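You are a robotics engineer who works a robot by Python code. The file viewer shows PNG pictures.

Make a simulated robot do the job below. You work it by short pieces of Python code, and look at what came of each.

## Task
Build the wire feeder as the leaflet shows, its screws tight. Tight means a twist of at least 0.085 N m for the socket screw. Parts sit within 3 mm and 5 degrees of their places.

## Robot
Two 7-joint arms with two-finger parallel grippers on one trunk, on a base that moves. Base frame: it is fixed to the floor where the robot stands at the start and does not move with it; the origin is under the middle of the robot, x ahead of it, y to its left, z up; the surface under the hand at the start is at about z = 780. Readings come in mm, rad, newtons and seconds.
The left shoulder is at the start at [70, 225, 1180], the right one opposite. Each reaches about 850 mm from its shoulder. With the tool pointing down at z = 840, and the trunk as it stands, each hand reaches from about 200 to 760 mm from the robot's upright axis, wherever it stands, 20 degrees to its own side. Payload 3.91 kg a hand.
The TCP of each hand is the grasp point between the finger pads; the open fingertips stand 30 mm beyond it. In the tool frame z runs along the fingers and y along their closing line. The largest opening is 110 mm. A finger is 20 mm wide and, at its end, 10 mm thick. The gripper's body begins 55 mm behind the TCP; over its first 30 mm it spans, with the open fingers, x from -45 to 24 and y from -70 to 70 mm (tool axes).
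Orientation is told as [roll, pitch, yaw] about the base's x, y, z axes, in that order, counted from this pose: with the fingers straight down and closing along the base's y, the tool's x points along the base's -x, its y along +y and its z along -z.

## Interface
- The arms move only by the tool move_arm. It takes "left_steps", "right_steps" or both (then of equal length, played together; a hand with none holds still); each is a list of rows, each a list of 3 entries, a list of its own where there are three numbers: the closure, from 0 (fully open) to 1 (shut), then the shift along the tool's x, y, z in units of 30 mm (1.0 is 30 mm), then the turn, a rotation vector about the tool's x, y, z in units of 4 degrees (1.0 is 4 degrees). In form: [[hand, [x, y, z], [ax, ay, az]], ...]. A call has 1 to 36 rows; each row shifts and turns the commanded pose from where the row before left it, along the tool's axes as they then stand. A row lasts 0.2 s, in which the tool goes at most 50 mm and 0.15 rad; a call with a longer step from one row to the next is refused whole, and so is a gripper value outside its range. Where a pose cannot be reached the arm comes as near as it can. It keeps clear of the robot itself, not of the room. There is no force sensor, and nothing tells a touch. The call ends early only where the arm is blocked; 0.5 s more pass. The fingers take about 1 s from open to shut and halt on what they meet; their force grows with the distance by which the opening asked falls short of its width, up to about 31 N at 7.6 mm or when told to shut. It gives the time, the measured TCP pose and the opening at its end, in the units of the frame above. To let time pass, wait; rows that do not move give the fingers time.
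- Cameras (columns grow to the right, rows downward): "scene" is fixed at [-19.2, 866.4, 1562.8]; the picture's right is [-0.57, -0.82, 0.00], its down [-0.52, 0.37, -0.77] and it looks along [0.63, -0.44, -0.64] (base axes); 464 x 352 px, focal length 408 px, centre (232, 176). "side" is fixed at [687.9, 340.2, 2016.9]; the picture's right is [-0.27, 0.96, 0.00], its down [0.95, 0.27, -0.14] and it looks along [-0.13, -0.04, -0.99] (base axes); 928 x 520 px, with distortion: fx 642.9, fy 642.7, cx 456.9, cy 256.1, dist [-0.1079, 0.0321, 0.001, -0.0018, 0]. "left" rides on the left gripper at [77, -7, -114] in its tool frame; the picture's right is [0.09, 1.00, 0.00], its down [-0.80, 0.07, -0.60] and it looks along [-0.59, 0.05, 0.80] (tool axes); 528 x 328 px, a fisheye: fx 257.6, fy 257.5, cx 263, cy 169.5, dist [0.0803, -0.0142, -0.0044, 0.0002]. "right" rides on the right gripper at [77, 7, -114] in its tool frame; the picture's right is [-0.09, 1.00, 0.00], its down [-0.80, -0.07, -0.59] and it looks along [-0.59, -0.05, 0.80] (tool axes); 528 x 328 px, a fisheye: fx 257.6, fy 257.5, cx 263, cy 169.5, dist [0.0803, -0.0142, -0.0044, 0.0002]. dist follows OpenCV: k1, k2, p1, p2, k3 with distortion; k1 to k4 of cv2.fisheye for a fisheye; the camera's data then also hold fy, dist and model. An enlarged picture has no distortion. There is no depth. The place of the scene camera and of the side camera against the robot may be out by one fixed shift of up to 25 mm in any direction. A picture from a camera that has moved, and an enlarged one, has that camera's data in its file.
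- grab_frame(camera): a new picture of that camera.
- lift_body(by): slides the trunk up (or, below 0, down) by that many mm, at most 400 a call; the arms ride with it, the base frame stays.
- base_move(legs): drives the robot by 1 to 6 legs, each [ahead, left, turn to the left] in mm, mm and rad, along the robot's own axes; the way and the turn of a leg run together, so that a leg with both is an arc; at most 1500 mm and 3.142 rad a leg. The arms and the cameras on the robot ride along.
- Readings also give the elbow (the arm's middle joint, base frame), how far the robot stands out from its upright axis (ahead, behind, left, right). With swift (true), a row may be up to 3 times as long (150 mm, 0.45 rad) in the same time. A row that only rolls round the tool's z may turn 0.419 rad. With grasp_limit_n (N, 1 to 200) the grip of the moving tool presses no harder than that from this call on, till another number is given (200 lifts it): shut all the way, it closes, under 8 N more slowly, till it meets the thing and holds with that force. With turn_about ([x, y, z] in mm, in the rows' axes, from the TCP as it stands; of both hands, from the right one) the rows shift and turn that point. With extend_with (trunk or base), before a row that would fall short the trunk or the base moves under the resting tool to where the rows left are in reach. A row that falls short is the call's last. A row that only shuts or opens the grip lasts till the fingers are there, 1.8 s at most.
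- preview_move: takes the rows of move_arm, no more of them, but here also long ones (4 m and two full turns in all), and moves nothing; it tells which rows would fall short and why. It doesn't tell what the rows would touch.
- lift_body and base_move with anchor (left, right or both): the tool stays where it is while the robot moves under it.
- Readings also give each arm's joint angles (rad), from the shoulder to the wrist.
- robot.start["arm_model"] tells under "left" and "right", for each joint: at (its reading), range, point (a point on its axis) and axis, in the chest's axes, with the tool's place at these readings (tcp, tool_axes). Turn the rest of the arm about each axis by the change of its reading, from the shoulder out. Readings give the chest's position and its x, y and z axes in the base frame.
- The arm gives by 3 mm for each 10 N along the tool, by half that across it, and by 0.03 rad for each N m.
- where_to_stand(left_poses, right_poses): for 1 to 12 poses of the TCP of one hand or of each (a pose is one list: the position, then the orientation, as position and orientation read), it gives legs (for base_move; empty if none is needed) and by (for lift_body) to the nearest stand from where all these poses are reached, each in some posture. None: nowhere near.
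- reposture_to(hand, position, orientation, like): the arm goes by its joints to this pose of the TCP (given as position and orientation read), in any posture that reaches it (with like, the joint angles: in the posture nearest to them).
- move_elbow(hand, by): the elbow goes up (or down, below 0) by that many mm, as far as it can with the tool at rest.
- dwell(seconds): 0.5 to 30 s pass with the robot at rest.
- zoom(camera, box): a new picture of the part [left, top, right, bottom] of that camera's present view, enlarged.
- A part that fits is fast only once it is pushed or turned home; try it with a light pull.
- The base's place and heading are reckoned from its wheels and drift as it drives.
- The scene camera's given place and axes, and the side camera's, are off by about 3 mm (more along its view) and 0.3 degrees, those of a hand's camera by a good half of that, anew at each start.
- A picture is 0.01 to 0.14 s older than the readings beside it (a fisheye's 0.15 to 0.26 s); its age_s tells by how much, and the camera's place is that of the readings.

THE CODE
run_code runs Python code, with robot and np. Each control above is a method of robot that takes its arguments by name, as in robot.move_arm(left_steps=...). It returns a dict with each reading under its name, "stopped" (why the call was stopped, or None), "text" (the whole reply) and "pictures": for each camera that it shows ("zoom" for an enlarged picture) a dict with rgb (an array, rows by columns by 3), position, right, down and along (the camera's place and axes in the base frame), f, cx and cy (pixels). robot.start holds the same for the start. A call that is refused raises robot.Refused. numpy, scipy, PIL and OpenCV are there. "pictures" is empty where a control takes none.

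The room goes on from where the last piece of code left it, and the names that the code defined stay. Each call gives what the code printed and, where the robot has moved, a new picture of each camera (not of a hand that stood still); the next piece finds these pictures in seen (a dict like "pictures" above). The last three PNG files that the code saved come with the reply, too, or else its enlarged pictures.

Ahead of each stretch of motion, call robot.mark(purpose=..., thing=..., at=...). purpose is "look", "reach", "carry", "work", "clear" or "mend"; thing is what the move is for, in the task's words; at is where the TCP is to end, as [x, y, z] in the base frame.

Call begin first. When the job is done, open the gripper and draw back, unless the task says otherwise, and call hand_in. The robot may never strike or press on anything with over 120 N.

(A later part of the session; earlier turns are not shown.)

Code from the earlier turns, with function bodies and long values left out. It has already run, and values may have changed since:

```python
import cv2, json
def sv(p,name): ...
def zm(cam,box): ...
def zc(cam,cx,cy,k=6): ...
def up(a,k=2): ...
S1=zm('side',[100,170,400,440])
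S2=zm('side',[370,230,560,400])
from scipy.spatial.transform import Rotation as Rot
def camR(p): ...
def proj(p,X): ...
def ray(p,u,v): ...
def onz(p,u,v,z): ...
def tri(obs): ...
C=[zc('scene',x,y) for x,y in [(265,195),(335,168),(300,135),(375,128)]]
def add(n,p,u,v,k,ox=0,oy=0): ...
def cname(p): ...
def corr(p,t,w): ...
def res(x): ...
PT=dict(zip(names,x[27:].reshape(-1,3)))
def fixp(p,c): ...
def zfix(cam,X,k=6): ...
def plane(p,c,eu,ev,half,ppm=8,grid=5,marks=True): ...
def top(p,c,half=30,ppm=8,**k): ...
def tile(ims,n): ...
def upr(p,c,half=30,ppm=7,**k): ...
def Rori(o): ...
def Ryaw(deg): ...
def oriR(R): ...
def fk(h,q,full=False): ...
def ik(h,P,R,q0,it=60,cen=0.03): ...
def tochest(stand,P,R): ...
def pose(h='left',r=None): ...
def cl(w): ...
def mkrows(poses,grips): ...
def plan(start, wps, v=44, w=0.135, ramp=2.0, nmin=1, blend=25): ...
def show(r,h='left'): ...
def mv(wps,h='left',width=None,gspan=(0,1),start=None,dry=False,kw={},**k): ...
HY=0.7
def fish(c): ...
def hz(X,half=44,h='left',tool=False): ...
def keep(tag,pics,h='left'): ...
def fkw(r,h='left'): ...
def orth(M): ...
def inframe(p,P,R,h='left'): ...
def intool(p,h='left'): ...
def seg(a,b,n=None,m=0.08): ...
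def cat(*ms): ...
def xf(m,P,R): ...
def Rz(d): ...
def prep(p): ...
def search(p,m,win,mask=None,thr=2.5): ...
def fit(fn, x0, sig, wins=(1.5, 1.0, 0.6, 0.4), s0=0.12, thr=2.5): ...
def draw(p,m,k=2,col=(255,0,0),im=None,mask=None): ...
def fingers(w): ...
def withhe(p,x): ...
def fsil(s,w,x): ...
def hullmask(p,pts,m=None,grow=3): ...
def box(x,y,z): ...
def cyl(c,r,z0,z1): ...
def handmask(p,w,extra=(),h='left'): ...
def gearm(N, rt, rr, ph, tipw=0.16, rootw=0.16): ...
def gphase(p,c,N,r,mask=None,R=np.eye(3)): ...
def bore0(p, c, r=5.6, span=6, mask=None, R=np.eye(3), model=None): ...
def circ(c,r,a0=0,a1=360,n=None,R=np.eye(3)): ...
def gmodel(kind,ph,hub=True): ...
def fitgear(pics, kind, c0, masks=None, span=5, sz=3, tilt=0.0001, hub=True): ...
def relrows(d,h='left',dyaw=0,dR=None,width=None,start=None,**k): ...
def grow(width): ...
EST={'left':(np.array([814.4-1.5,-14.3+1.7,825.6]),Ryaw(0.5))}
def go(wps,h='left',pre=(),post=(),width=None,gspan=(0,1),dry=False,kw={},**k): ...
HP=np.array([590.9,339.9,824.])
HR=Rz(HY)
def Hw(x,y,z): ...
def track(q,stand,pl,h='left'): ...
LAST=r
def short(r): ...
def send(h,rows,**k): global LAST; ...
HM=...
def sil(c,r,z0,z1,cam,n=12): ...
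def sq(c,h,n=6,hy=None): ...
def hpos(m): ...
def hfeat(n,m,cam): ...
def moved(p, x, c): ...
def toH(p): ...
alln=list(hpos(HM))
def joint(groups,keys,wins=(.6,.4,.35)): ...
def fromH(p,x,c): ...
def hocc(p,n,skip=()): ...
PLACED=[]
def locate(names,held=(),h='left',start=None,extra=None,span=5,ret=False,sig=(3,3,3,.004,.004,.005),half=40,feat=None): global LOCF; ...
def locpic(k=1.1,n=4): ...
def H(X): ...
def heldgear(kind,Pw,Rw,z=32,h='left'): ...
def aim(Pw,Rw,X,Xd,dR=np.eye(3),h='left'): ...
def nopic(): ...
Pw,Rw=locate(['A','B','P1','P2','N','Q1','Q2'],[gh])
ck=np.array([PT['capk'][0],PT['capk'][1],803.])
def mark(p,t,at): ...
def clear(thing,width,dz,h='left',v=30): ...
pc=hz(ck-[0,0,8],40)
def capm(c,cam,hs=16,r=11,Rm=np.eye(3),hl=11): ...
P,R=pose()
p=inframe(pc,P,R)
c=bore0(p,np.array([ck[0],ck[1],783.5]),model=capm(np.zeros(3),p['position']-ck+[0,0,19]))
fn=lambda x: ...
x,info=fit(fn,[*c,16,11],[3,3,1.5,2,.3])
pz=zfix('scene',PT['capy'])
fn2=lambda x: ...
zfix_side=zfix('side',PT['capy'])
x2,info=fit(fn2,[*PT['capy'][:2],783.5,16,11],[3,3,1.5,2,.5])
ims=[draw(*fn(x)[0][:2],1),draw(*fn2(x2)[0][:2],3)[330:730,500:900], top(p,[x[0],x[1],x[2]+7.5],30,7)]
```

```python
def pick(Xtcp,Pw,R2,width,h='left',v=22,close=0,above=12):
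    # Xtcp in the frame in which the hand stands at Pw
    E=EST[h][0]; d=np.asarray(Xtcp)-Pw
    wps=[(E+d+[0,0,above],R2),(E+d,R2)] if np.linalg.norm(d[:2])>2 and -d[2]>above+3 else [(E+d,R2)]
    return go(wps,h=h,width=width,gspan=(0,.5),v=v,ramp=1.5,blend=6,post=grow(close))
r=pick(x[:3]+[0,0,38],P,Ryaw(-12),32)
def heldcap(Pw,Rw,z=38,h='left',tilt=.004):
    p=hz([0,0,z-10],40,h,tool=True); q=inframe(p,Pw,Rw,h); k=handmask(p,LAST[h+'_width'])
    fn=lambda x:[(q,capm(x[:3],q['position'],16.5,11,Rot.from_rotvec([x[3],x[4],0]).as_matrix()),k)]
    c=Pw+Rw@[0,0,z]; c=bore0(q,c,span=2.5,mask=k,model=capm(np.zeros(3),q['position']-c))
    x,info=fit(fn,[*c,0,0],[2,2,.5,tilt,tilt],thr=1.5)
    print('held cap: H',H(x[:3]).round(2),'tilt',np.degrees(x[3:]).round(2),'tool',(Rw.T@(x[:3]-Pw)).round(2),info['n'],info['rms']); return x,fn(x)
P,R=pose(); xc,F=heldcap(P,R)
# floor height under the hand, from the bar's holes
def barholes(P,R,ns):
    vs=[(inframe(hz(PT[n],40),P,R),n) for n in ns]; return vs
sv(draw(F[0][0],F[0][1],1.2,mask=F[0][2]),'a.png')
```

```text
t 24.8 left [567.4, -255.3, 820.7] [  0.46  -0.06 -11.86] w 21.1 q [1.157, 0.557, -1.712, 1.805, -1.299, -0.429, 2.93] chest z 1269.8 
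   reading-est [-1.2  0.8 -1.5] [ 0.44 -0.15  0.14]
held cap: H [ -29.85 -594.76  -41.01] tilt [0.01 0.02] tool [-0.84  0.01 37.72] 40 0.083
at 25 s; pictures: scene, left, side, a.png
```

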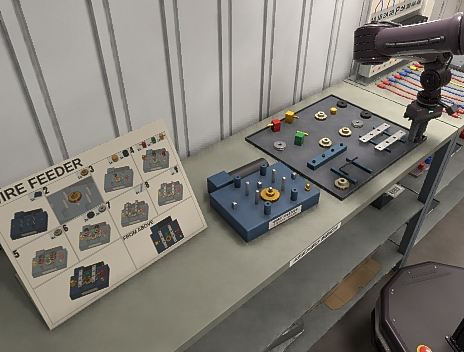

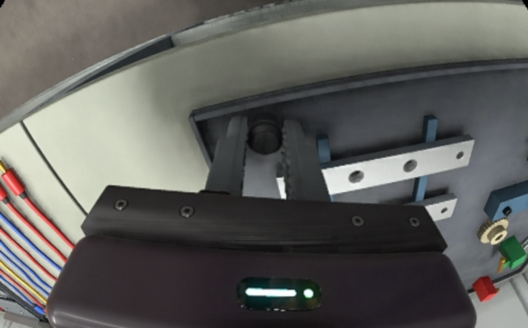

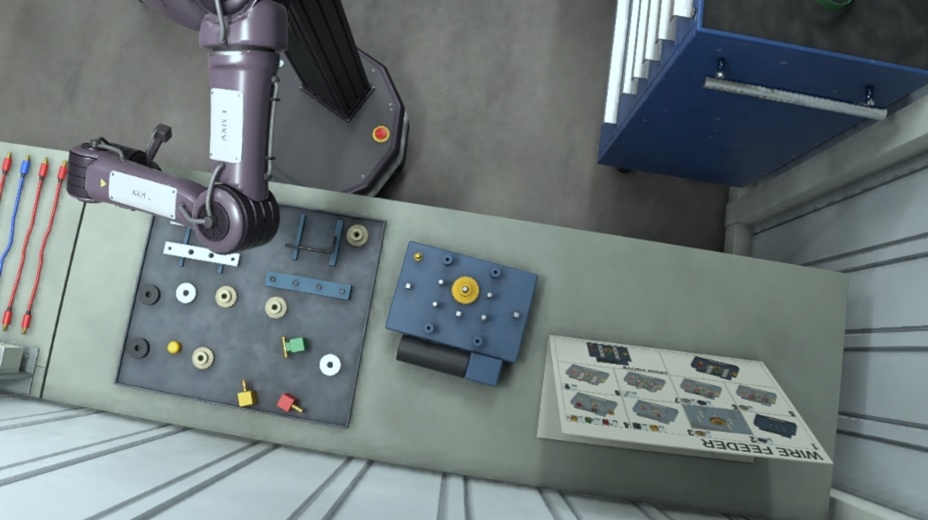

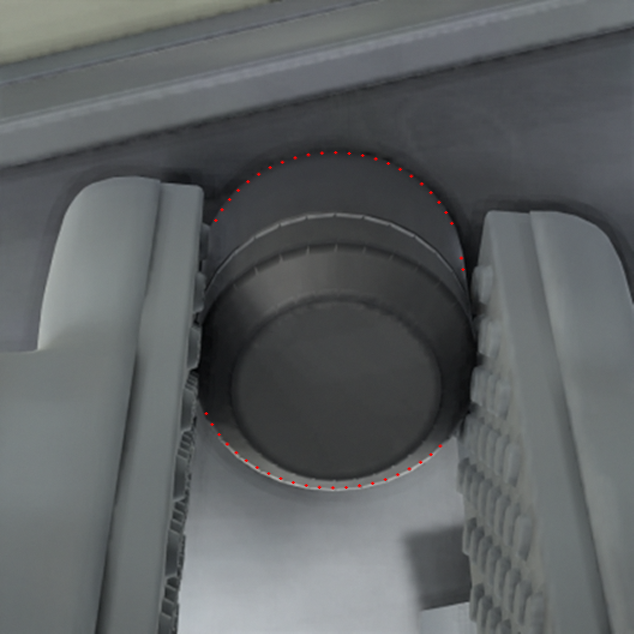

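```python
def levelest(h='left',k=.5):
    dr=Rot.from_matrix(pose(h)[1]@EST[h][1].T).as_rotvec(); EST[h]=(EST[h][0],Rot.from_rotvec(dr*k).as_matrix()@EST[h][1])
# tie scene and side cameras to the housing
REG={}
def hfeat_lo(n,m,cam):
    c=np.array(hpos(m)[n],float)
    if n in 'ABCD': return cat(circ(c,8.8,n=40),circ(c-[0,0,.8],3,n=20),sil(c,m['rpo'],4,28,cam,8))
    return hfeat(n,m,cam)
for cam,vs in [('side',[(toH(fixp(S2,'side')),alln)]),('scene',[(toH(fixp(C[0],'scene')),[n for n in alln if n not in('N','C')]),(toH(fixp(C[1],'scene')),['N'])])]:
    M=[cat(*[hfeat_lo(n,HM,p['position']) for n in ns]) for p,ns in vs]
    x,info=fit(lambda x:[(moved(p,x,np.zeros(3)),m,None) for (p,ns),m in zip(vs,M)],np.zeros(6),[1,1,1,.0015,.0015,.002],wins=(1,.6,.5)); REG[cam]=x; print(cam,x,info['rms'])
def fromHp(p):
    q=dict(p); q['position']=HP+HR@p['position']; q['right'],q['down'],q['along']=camR(p)@HR.T; return q
def zreg(cam,X,k=6): return fromHp(moved(toH(zfix(cam,X,k)),REG[cam],np.zeros(3)))
def handmaskw(q,Pw,Rw,w,sides=(-1,1),body=True):
    m=np.zeros(q['rgb'].shape[:2],np.uint8)
    for s in sides:
        m=hullmask(q,box([-10,10],[s*(w/2),s*(w/2+10.5)],[30,0])@Rw.T+Pw,m,1); m=hullmask(q,box([-10,10],[s*w/2,s*(w/2+16.5)],[6,-56])@Rw.T+Pw,m,1)
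    if body: m=hullmask(q,box([-45,24],[-58,58],[-54,-115])@Rw.T+Pw,m,1)
    return m
P=EST['left'][0]; T=Hw(-.84,0,31+5+37.7); levelest(k=.3)
mark('carry','black cap',T-[0,0,16])
r=go([(P+[0,0,50],Ryaw(-14)),([600,-130,900],Ryaw(-12)),([620,130,918],Ryaw(-3)),(T+[0,0,20],Ryaw(HY)),(T,Ryaw(HY))])
ch=cyl([-1,0],11.5,17,38)
Pw,Rw=locate(['A','B','P1','P2','N','Q1','Q2'],[ch])
xc,F=heldcap(Pw,Rw,37.7)
q=zreg('scene',xc[:3]); k=handmaskw(q,Pw,Rw,21.1)
sv(tile([draw(F[0][0],F[0][1],1.2,mask=F[0][2]),draw(q,cat(capm(xc[:3],q['position'],16.5),xf(hfeat('P0',HM,H(q['position'])),HP,HR)),4,mask=k)[400:1040,600:1250]],2),'a.png')
```

```text
side [ 0.309 -0.08  -0.202 -0.    -0.    -0.001] 0.137
scene [ 1.133 -0.682 -1.017  0.001 -0.002 -0.001] 0.105
t 29.6 left [591.8, 338.4, 896.7] [ 0.29 -0.23  0.63] w 21.1 q [1.377, 1.963, -1.861, 1.491, -1.101, 0.105, 1.478] chest z 1272.5 
   reading-est [ 1.7 -1.5 -1. ] [ 0.29 -0.23 -0.07]
locate: TCP in H [-0.49  2.1  70.67] ori [ 0.21 -0.18  0.48] vs est [ 0.32  2.1  -3.03] n 296 rms 0.063 sd [0.08 0.06 0.07]
held cap: H [ 0.07  2.21 33.52] tilt [0.01 0.05] tool [-0.45 -0.02 37.15] 44 0.06
at 30 s; pictures: scene, left, side, a.png
```

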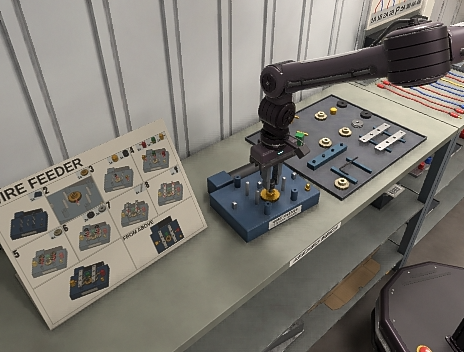

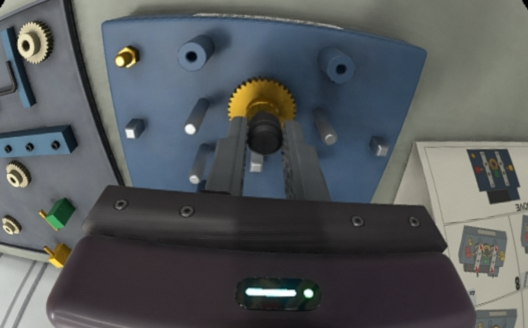

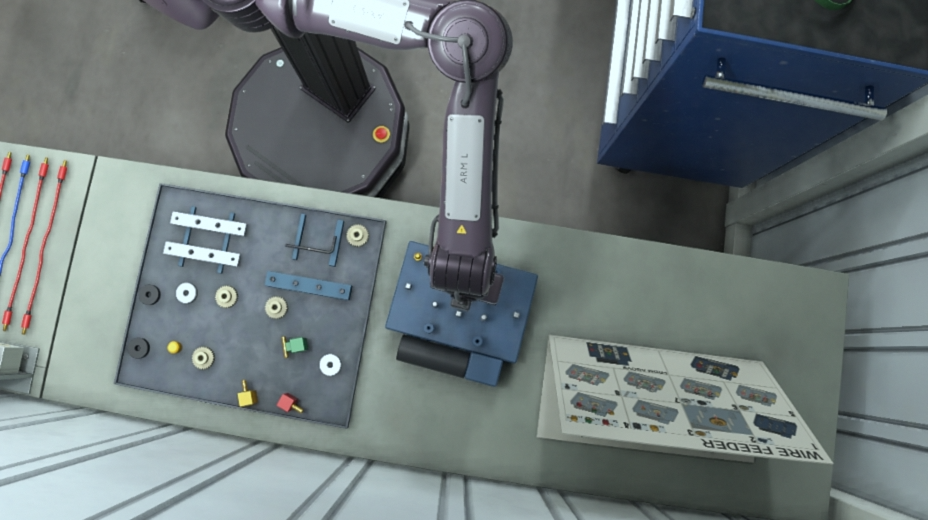

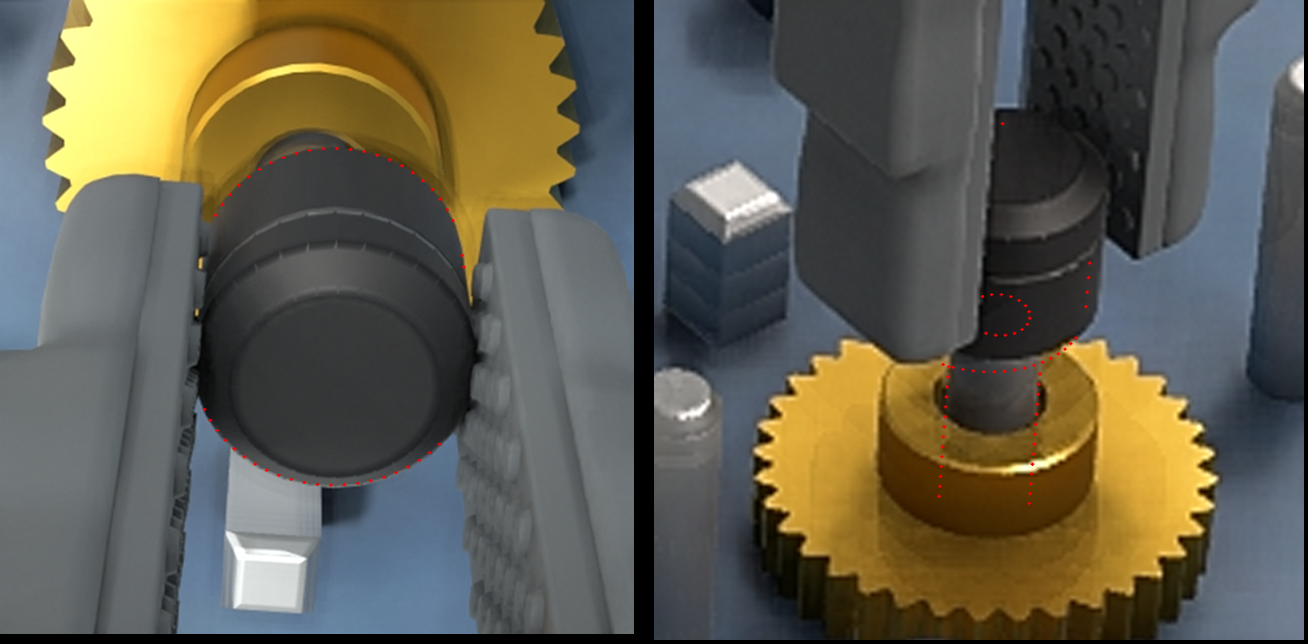

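```python
def heldcap2(Pw,Rw,c,h='left',tilt=.003,occ=()):
    w=LAST[h+'_width']; p=hz(Rw.T@(c-Pw)-[0,0,10],40,h,tool=True); q=inframe(p,Pw,Rw,h); k=handmask(p,w)
    qs=zreg('scene',c); ks=handmaskw(qs,Pw,Rw,w,sides=[s for s in(-1,1) if (Rw@[0,s,0])@(qs['position']-Pw)>0])
    def fn(x):
        Rm=Rot.from_rotvec([x[3],x[4],0]).as_matrix()
        ms=capm(x[:3],qs['position'],x[5],11,Rm); sel=np.r_[0:24,52:68]
        return [(q,capm(x[:3],q['position'],x[5],11,Rm),k),(qs,(ms[0][sel],ms[1][sel]),ks)]
    x,info=fit(fn,[*c,0,0,16.5],[2,2,2,tilt,tilt,.5],wins=(1.8,1.2,.8,.5),thr=1.5)
    print('held cap: H',H(x[:3]).round(2),'tilt',np.degrees(x[3:5]).round(2),'hs',x[5].round(2),'tool',(Rw.T@(x[:3]-Pw)).round(2),info['n'],info['rms']); return x,fn(x)
xc,F=heldcap2(Pw,Rw,xc[:3]+[-.5,0,1])
q=F[1][0]
im=draw(q,F[1][1],4,mask=F[1][2]); im=draw(q,xf(fingers(21.1),Pw,Rw),4,(0,255,0),im)
sv(tile([draw(F[0][0],F[0][1],1.2,mask=F[0][2]),im[400:1040,600:1250]],2),'a.png')
```

```text
held cap: H [-1.23  1.93 35.98] tilt [-0.02 -0.02] hs 16.14 tool [ 0.85 -0.3  34.69] 55 0.096
at 30 s; pictures: a.png
```

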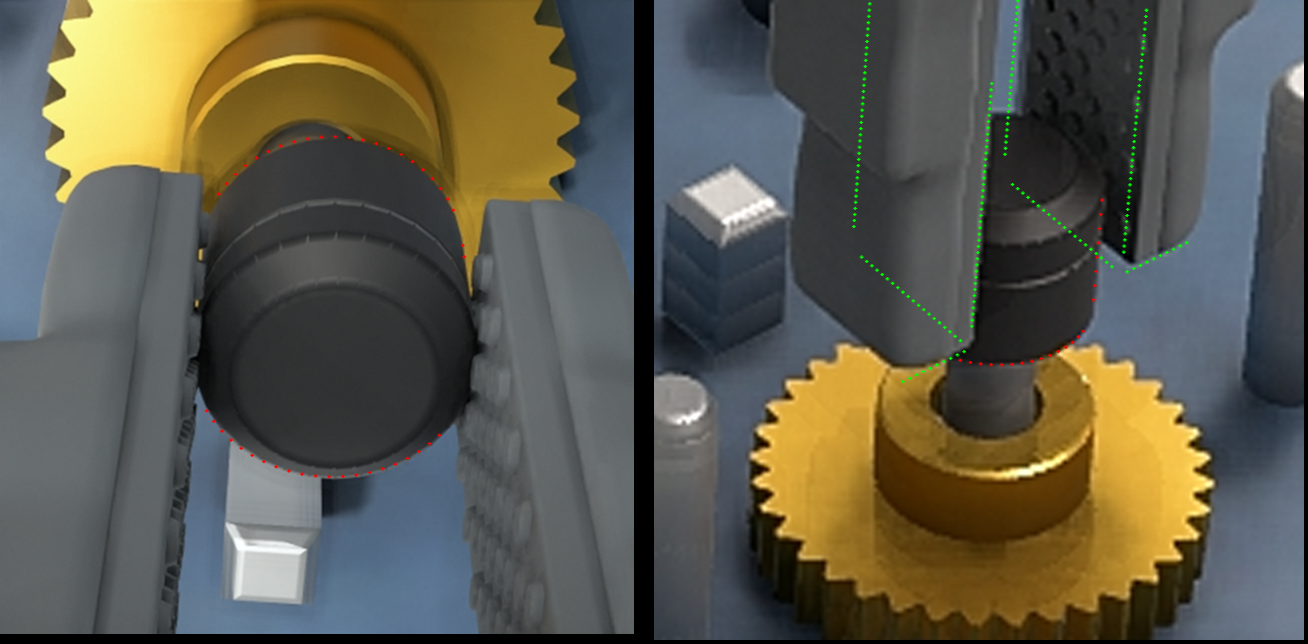

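```python
def heldcap2(Pw,Rw,c,h='left',tilt=.003,sr=.3,r0=10.9,hs0=16.5,shs=.7):
    w=LAST[h+'_width']; p=hz(Rw.T@(c-Pw)-[0,0,10],40,h,tool=True); q=inframe(p,Pw,Rw,h); k=handmask(p,w-1.2)
    qs=zreg('scene',c); ks=handmaskw(qs,Pw,Rw,w,sides=[s for s in(-1,1) if (Rw@[0,s,0])@(qs['position']-Pw)>0])
    def fn(x):
        Rm=Rot.from_rotvec([x[3],x[4],0]).as_matrix()
        ms=capm(x[:3],qs['position'],x[5],x[6],Rm); sel=np.r_[0:24,52:68]
        return [(q,capm(x[:3],q['position'],x[5],x[6],Rm),k),(qs,(ms[0][sel],ms[1][sel]),ks)]
    x,info=fit(fn,[*c,0,0,hs0,r0],[2,2,2,tilt,tilt,shs,sr],wins=(1.5,1,.6,.4),thr=1.5)
    print('held cap: H',H(x[:3]).round(2),'tilt',np.degrees(x[3:5]).round(2),'hs,r',x[5:].round(2),'tool',(Rw.T@(x[:3]-Pw)).round(2),info['n'],info['rms'],info['sd'][:3]); return x,fn(x)
xc,F=heldcap2(Pw,Rw,xc[:3],tilt=.02)
xc,F=heldcap2(Pw,Rw,xc[:3])
sv(tile([draw(F[0][0],F[0][1],1.2,mask=F[0][2]),draw(F[1][0],F[1][1],4,mask=F[1][2])[400:1040,600:1250]],2),'a.png')
```

```text
held cap: H [-1.42  1.87 36.14] tilt [-0.48 -0.62] hs,r [16.61 10.89] tool [ 1.03 -0.36 34.53] 57 0.083 [0.235 0.129 0.212]
held cap: H [-1.33  1.83 35.98] tilt [-0. -0.] hs,r [16.58 10.96] tool [ 0.95 -0.4  34.69] 50 0.079 [0.249 0.107 0.192]
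at 30 s; pictures: a.png
```

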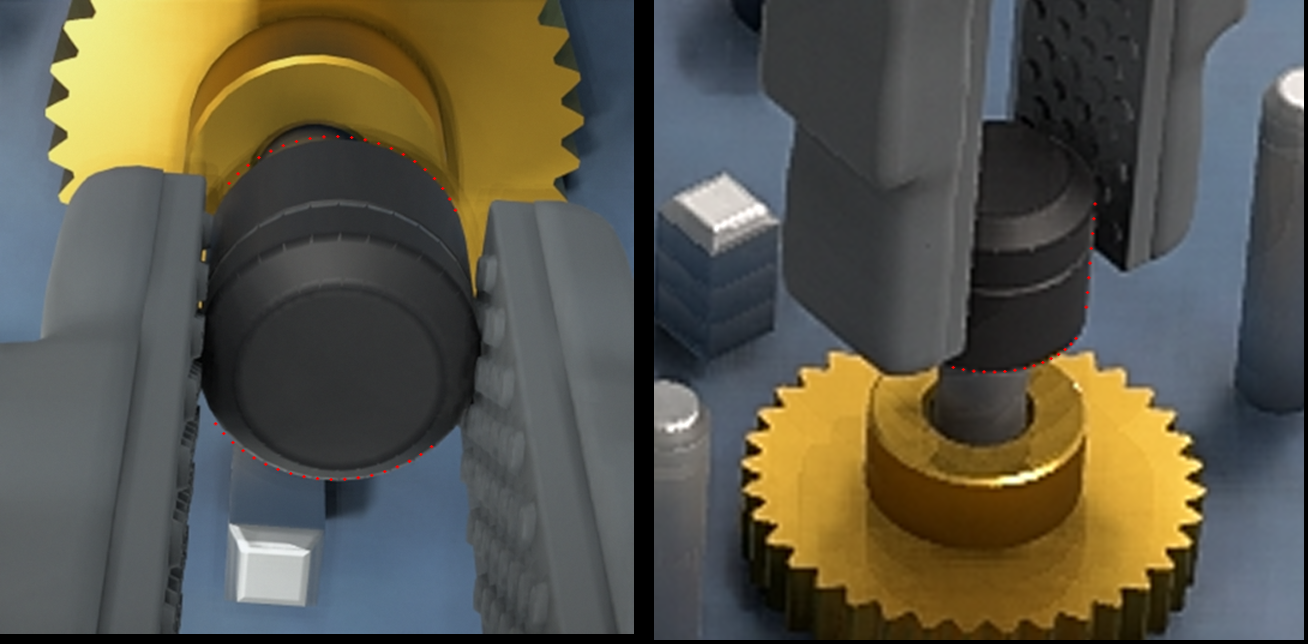

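```python
def heldcap2(Pw,Rw,z0,h='left',tilt=.003,hs0=16.4,scene=True):
    w=LAST[h+'_width']; p=hz([0,0,z0-10],40,h,tool=True); q=inframe(p,Pw,Rw,h); k=handmask(p,w)
    c=Pw+Rw@[0,0,z0]; c=bore0(q,c,span=3,mask=k,model=capm(np.zeros(3),q['position']-c,hs0,10.9))
    f1=lambda x:[(q,capm(x[:3],q['position'],x[3],x[4]),k)]
    x1,i1=fit(f1,[*c,hs0,10.9],[2,2,.02,.7,.3],wins=(.8,.5,.3),thr=1.5)
    if not scene: print('held cap (hand only): H',H(x1[:3]).round(2),x1[3:].round(2),'tool',(Rw.T@(x1[:3]-Pw)).round(2),i1['n'],i1['rms']); return x1,f1(x1)
    qs=zreg('scene',c); ks=handmaskw(qs,Pw,Rw,w,sides=[s for s in(-1,1) if (Rw@[0,s,0])@(qs['position']-Pw)>0])
    def sc(y):  # slide along the hand camera's ray, sizes scale with it
        s=1+y[0]/170; return q['position']+(x1[:3]-q['position'])*s,x1[3]*s,x1[4]*s
    def f2(y):
        c,hs,r=sc(y); ms=capm(c,qs['position'],hs,r); sel=np.r_[0:24,52:56,60:64]; return [(qs,(ms[0][sel],ms[1][sel]),ks)]
    y,i2=fit(f2,[0.],[3],wins=(2,1.2,.8,.5),thr=1.5); c,hs,r=sc(y)
    print('held cap: H',H(c).round(2),'hs,r',round(hs,2),round(r,2),'tool',(Rw.T@(c-Pw)).round(2),i1['n'],i1['rms'],i2['n'],i2['rms']); return np.r_[c,hs,r],f1(x1)+f2(y)
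xc,F=heldcap2(Pw,Rw,35.5)
sv(tile([draw(F[0][0],F[0][1],1.2,mask=F[0][2]),draw(F[1][0],F[1][1],4,mask=F[1][2])[400:1040,600:1250]],2),'a.png')
```

```text
held cap: H [-1.13  2.06 35.82] hs,r 16.32 10.88 tool [ 0.75 -0.16 34.85] 44 0.055 14 0.12
at 30 s; pictures: a.png
```

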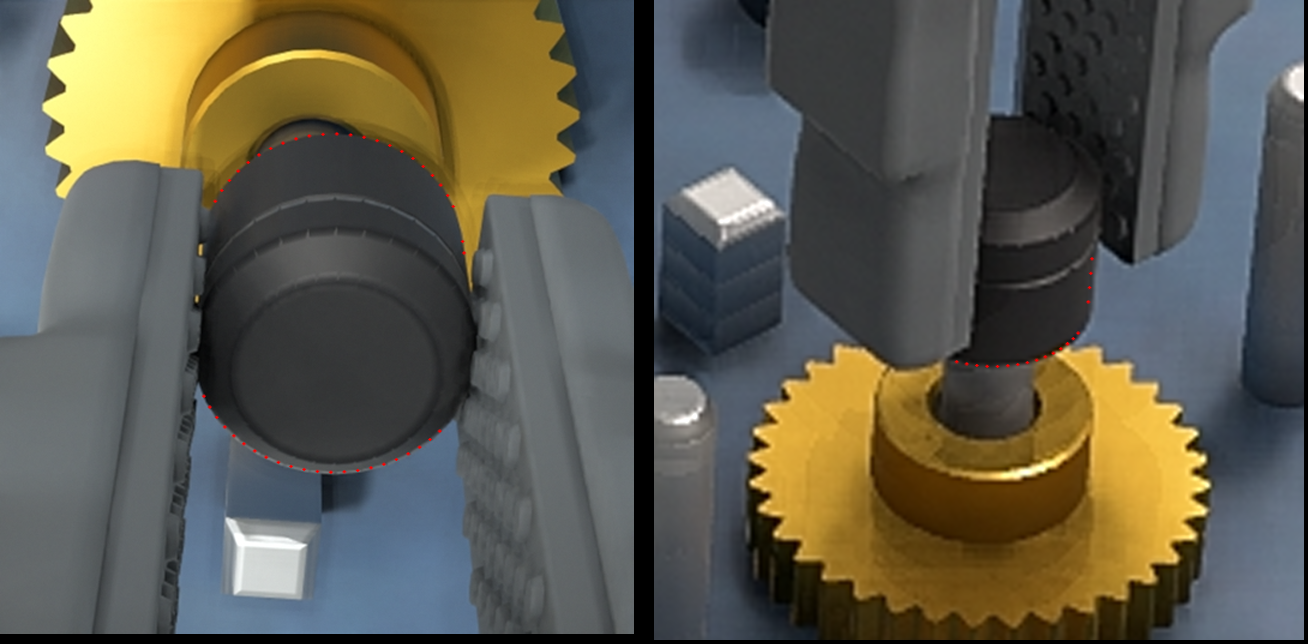

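```python
levelest(k=.7); dR=Ryaw(HY)@EST['left'][1].T
tc=Rw.T@(xc[:3]-Pw)
r=go([aim(Pw,Rw,xc[:3],Hw(0,0,32.3),dR)],v=5)
Pw,Rw=locate(['A','B','P1','P2','N','Q1','Q2'],[ch]); print('cap',H(Pw+Rw@tc)); nopic()
```

```text
t 30.3 left [592.8, 337.6, 893.6] [-0.11  0.23  0.74] w 21.1 q [1.375, 1.948, -1.869, 1.478, -1.1, 0.115, 1.48] chest z 1272.5 
   reading-est [ 1.2 -2.5  2.5] [-0.12  0.23  0.05]
locate: TCP in H [ 1.33  0.42 68.95] ori [-0.23  0.19  0.5 ] vs est [0.59 0.27 1.8 ] n 298 rms 0.062 sd [0.08 0.06 0.07]
cap [ 0.463  0.12  34.104]
at 30 s; pictures: scene, left, side, z.png
```

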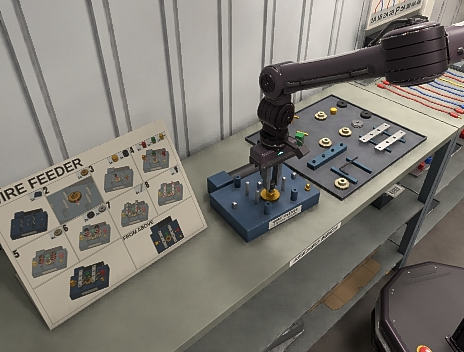

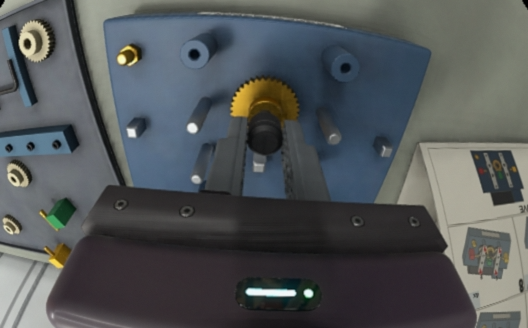

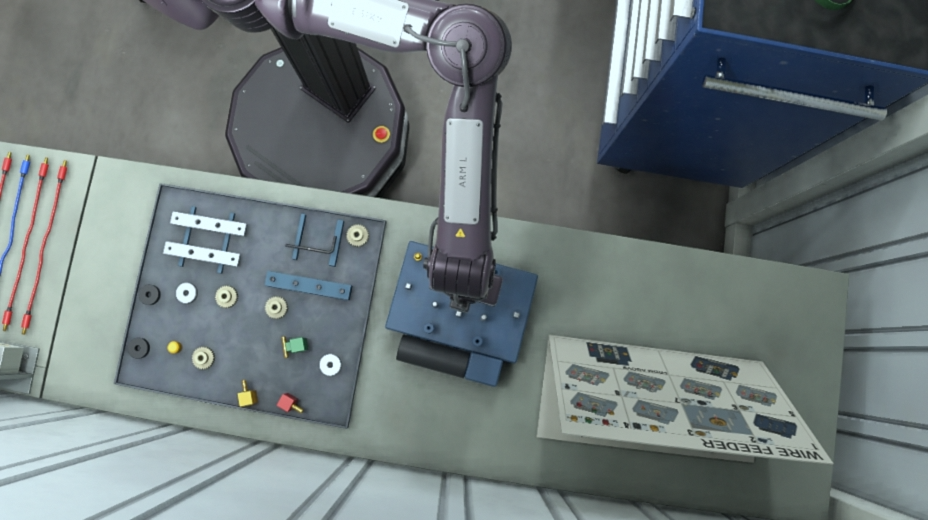

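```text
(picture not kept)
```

```python
r=go([aim(Pw,Rw,Pw+Rw@tc,Hw(0.1,0,18.5))],v=3.5,ramp=1)
Pw,Rw=locate(['A','B','P1','P2','N','Q1','Q2'],[ch]); print('cap if unslipped',H(Pw+Rw@tc))
xc,F=heldcap2(Pw,Rw,tc[2],scene=False)
sv(tile([draw(F[0][0],F[0][1],1.2,mask=F[0][2]),up(zreg('scene',Hw(0,0,25))['rgb'],4)[400:1040,600:1250]],2),'a.png')
```

```text
t 31.8 left [592.0, 337.7, 881.2] [0.34 0.06 0.63] w 21.1 q [1.377, 1.937, -1.899, 1.471, -1.066, 0.112, 1.487] chest z 1270.2 
   reading-est [ 0.1 -2.5  3.9] [ 0.34  0.06 -0.07]
locate: TCP in H [ 0.34 -0.32 56.15] ori [0.13 0.06 0.52] vs est [-0.62 -0.63  2.8 ] n 307 rms 0.064 sd [0.06 0.05 0.07]
cap if unslipped [-0.447 -0.407 21.301]
held cap (hand only): H [-0.39 -0.37 21.3 ] [16.2  10.91] tool [ 0.69 -0.12 34.85] 41 0.03
at 32 s; pictures: scene, left, side, a.png
```

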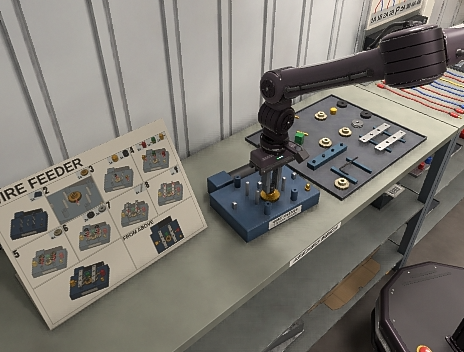

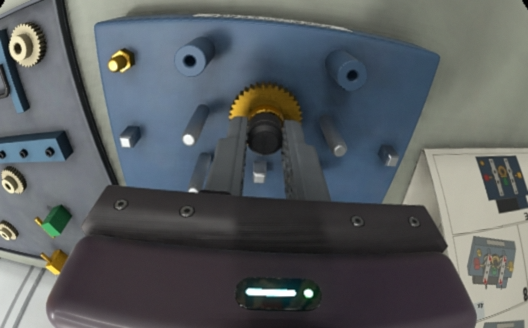

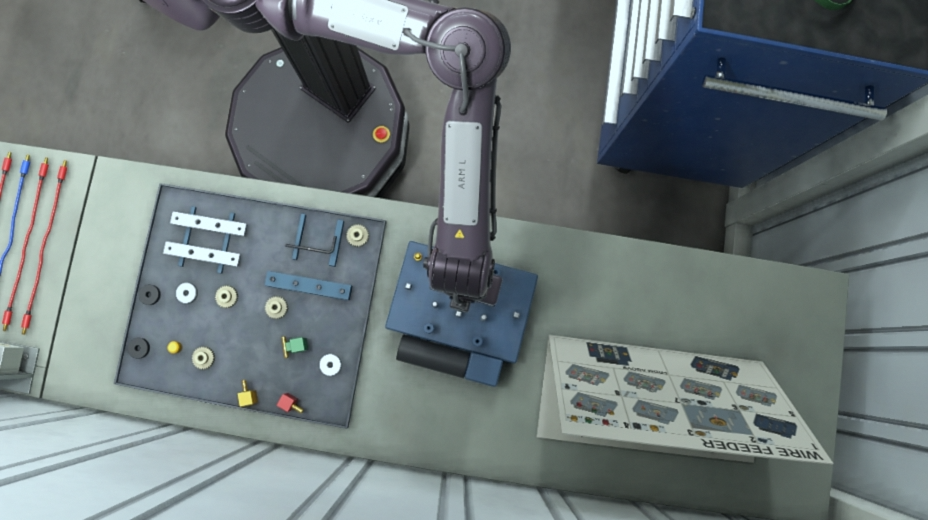

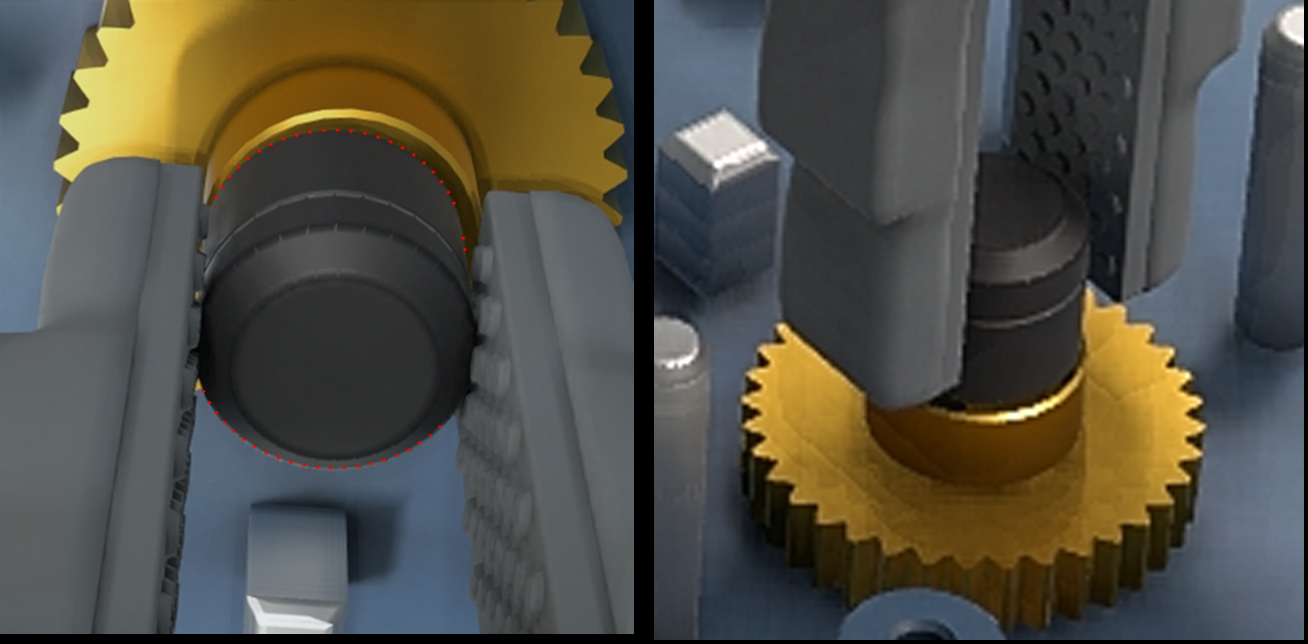

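```python
def push(dz,h='left',dxy=(0,0),v=2.5):
    P,R=EST[h]; return go([(P+[dxy[0],dxy[1],-dz],R)],h=h,v=v,ramp=1)
mark('work','black cap',EST['left'][0])
r=push(4)
Pw,Rw=locate(['A','B','P1','P2','N','Q1','Q2'],[ch]); print('cap if unslipped',H(Pw+Rw@tc))
xc,F=heldcap2(Pw,Rw,tc[2],scene=False)
sv(tile([draw(F[0][0],F[0][1],1.2,mask=F[0][2]),up(zreg('scene',Hw(0,0,25))['rgb'],4)[400:1040,600:1250]],2),'a.png')
```

```text
t 32.6 left [592.1, 337.7, 881.2] [ 0.23 -0.06  0.86] w 21.1 q [1.375, 1.93, -1.902, 1.463, -1.065, 0.117, 1.487] chest z 1268.7 
   reading-est [ 0.2 -2.5  7.9] [ 0.23 -0.05  0.16]
locate: TCP in H [ 0.41 -0.09 55.72] ori [0.25 0.01 0.57] vs est [-0.55 -0.39  6.37] n 319 rms 0.064 sd [0.05 0.05 0.06]
cap if unslipped [-0.344 -0.098 20.868]
held cap (hand only): H [-0.29 -0.04 20.87] [16.19 10.91] tool [ 0.7  -0.11 34.85] 43 0.032
at 33 s; pictures: scene, side, a.png
```

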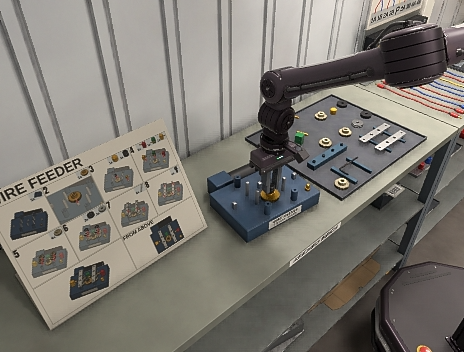

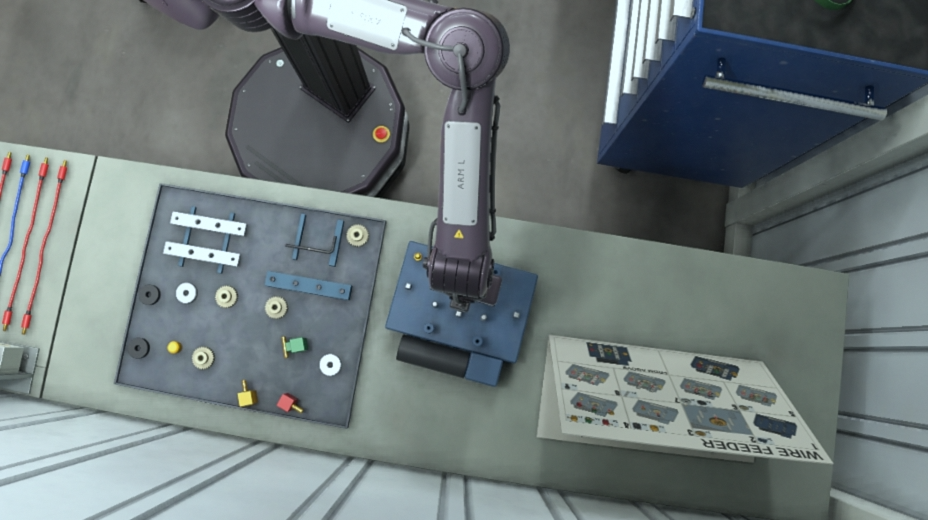

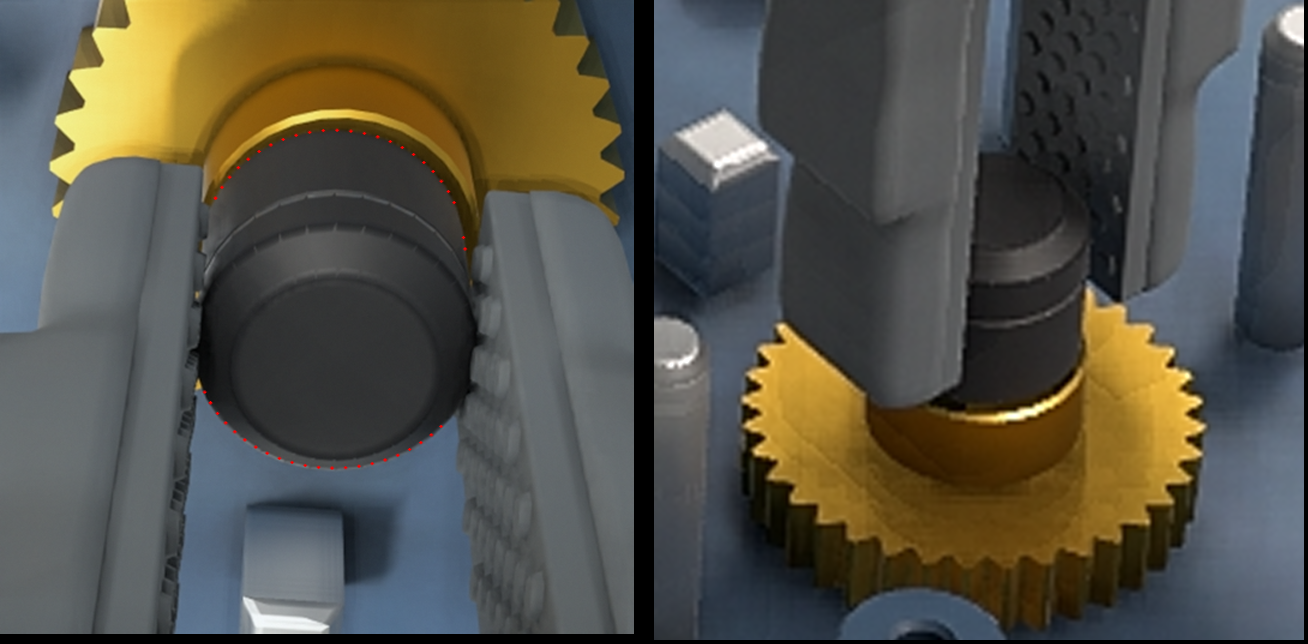

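```python
r=push(-9.2,v=3)
Pw,Rw=locate(['A','B','P1','P2','N','Q1','Q2'],[ch]); print('cap if unslipped',H(Pw+Rw@tc))
xc,F=heldcap2(Pw,Rw,tc[2],scene=False); nopic()
```

```text
t 33.8 left [592.2, 337.7, 881.2] [0.23 0.11 0.57] w 20.9 q [1.372, 1.941, -1.89, 1.48, -1.073, 0.11, 1.491] chest z 1269.3 
   reading-est [ 0.3 -2.5 -1.3] [ 0.23  0.12 -0.13]
locate: TCP in H [ 0.55 -0.02 55.72] ori [0.09 0.2  0.52] vs est [-0.42 -0.32 -2.82] n 304 rms 0.063 sd [0.06 0.05 0.07]
cap if unslipped [-0.325 -0.122 20.877]
held cap (hand only): H [-0.29 -0.08 20.87] [16.23 10.9 ] tool [ 0.71 -0.12 34.85] 42 0.027
at 34 s; pictures: scene, side, z.png
```

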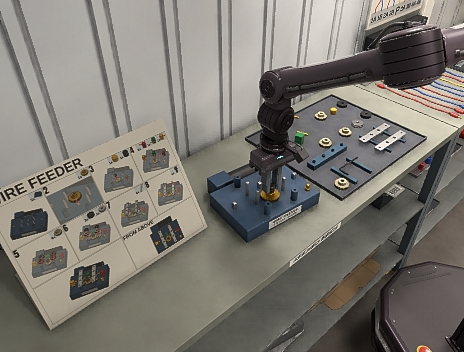

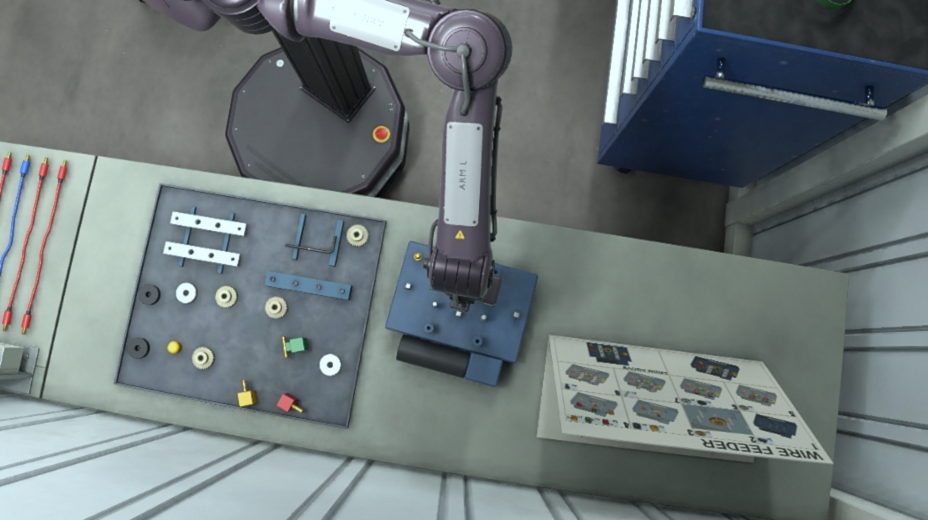

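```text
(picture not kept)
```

```python
r=push(-1.5,v=3)
Pw,Rw=locate(['A','B','P1','P2','N','Q1','Q2'],[ch]); print('cap if unslipped',H(Pw+Rw@tc))
xc,F=heldcap2(Pw,Rw,tc[2],scene=False); nopic()
```

```text
t 34.3 left [592.2, 337.8, 881.2] [0.23 0.11 0.46] w 20.9 q [1.372, 1.941, -1.89, 1.48, -1.072, 0.11, 1.489] chest z 1269.4 
   reading-est [ 0.3 -2.4 -2.8] [ 0.23  0.12 -0.24]
locate: TCP in H [ 0.44  0.12 56.11] ori [-0.1   0.04  0.55] vs est [-0.53 -0.18 -3.93] n 285 rms 0.065 sd [0.05 0.05 0.07]
cap if unslipped [-0.337 -0.099 21.266]
held cap (hand only): H [-0.32 -0.03 21.26] [16.23 10.89] tool [ 0.74 -0.1  34.85] 42 0.028
at 34 s; pictures: scene, side, z.png
```

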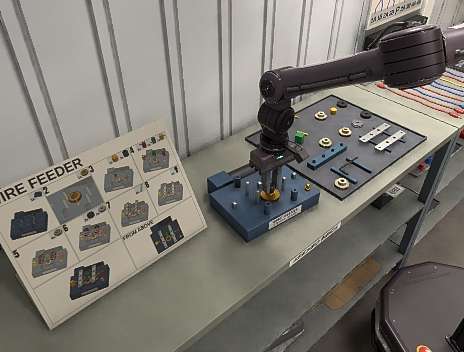

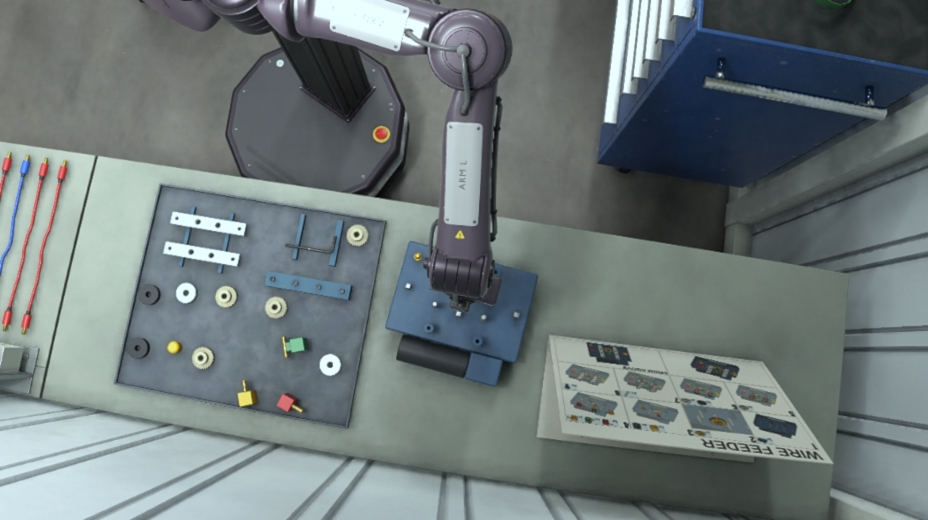

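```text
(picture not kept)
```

```python
EST['left']=(EST['left'][0]+[0,0,-1.8],EST['left'][1])
clear('black cap',36,30)
PLACED.append((cyl([0,0],11.5,20,41),['cap']));PLACED.append((cyl([0,0],26,0,10),['G']))
cy=np.array([844.6,-163.3,783.5])
mark('reach','yellow cap',cy+[0,0,35])
r=go([([650,210,915],Ryaw(HY)),(cy+[-10,15,95],Ryaw(HY)),(cy+[0,0,68],Ryaw(HY))])
def trayref(n,kind='g',h='left'):
    # height of the tray's floor in the frame of the readings, from a gear of known size
    P,R=pose(h); p=hz(PT[n]-[0,0,8],44,h); x,info,F=fitgear([inframe(p,P,R,h)],kind,PT[n]-[0,0,10],[handmask(p,LAST[h+'_width'])],span=6)
    d=x[:3]-(PT[n]-[0,0,10]); print('ref',n,d.round(2),info['n'],info['rms']); return d
PT['g4']=np.array([848.05,-104.2,803.5]); d=trayref('g4')
P,R=pose(); p=inframe(hz(cy+[0,0,10],40),P,R); c=cy+d
c=bore0(p,c,span=3,model=capm(np.zeros(3),p['position']-c,16.3,10.9))
fn=lambda x:[(p,capm(x[:3],p['position'],x[3],x[4]),None)]
x,info=fit(fn,[*c,16.3,10.9],[3,3,.1,2,.3]); print(x,x[:3]-cy,info['rms'])
sv(draw(*fn(x)[0][:2],1),'a.png')
```

```text
t 35.9 left [592.3, 336.1, 914.0] [0.23 0.11 0.46] w 35.5 q [1.36, 1.983, -1.773, 1.515, -1.18, 0.101, 1.477] chest z 1268.8 
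   reading-est [ 0.4 -4.1  1.8] [ 0.23  0.12 -0.24]
t 40.2 left [840.3, -167.6, 850.9] [0.   0.17 0.69] w 35.5 q [1.36, 0.517, -1.742, 0.89, -1.237, 0.028, 2.328] chest z 1271.3 
   reading-est [-4.3 -4.3 -0.6] [-0.    0.17 -0.01]
ref g4 [-1.15 -0.47 -0.15] 196 0.031
[ 843.584 -163.764  783.348   16.55    11.075] [-1.016 -0.464 -0.152] 0.019
at 40 s; pictures: scene, left, side, a.png
```

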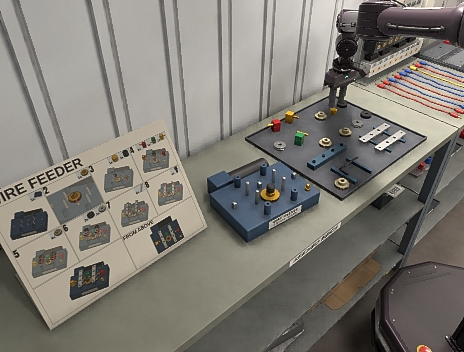

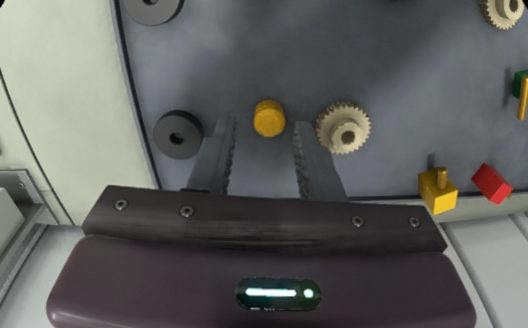

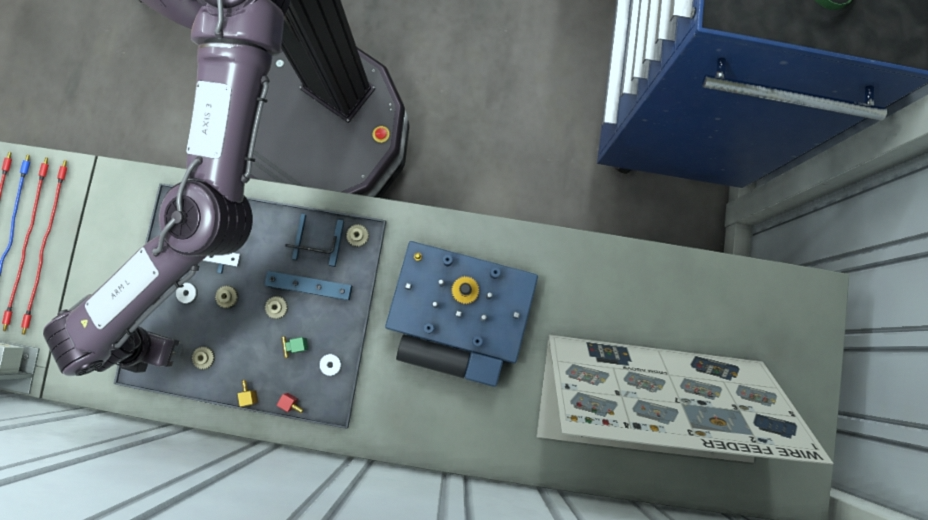

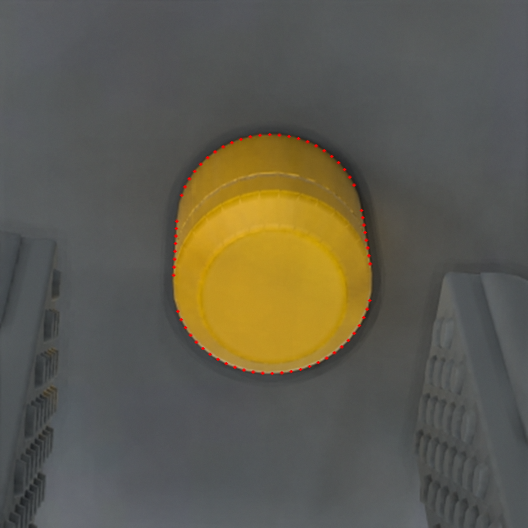

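```python
def prep(p):
    if '_g2' not in p: p['_g2']=cv2.GaussianBlur(p['rgb'].astype(np.float32)*.85,(0,0),0.7)
    return p['_g2']
d=trayref('g4')
p=dict(p); x,info=fit(fn,[*(cy+d),16.3,10.9],[3,3,.1,2,.3]); print(x,x[:3]-cy,info['rms'])
pk=inframe(pc,np.array([563.3,-256.3,852.3]),Rori(np.radians([.52,-.11,-9.91])))
xk,info=fit(lambda x:[(pk,capm(x[:3],pk['position'],x[3],x[4]),None)],[566,-257.4,786.5,16.3,10.9],[3,3,.1,2,.3]); print(xk,info['rms']); nopic()
```

```text
ref g4 [-1.08 -0.4  -0.32] 198 0.039
[ 843.655 -163.75   783.185   16.56    11.076] [-0.945 -0.45  -0.315] 0.018
[ 565.761 -257.364  786.499   16.152   10.837] 0.05
at 40 s; pictures: z.png
```

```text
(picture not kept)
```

```python
qs=toH(zreg('scene',Hw(0,0,25)))
im=upr(qs,[0,0,20],(30,25),12)
p0=fixp(C[2],'scene')
r=pick(x[:3]+[0,0,35],P,Ryaw(HY),32)
P,R=pose(); d=trayref('g4'); zc_=P[2]-(783.5+d[2]); print('cap bottom in tool z',zc_)
xc,F=heldcap2(P,R,zc_,scene=False)
sv(tile([im,draw(F[0][0],F[0][1],1,mask=F[0][2])],2),'a.png')
```

```text
t 42.1 left [847.2, -164.9, 818.2] [0.   0.29 0.69] w 20.8 q [1.3, 0.454, -1.759, 0.756, -1.182, 0.052, 2.269] chest z 1271.3 
   reading-est [-0.8 -5.4 -0.6] [-0.    0.29 -0.01]
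ref g4 [ 2.22 -1.75 -0.22] 223 0.037
cap bottom in tool z 34.92326719565767
held cap (hand only): H [ 249.86 -507.76  -40.72] [16.69 11.07] tool [ 0.08  0.13 34.92] 41 0.016
at 42 s; pictures: scene, left, side, a.png
```

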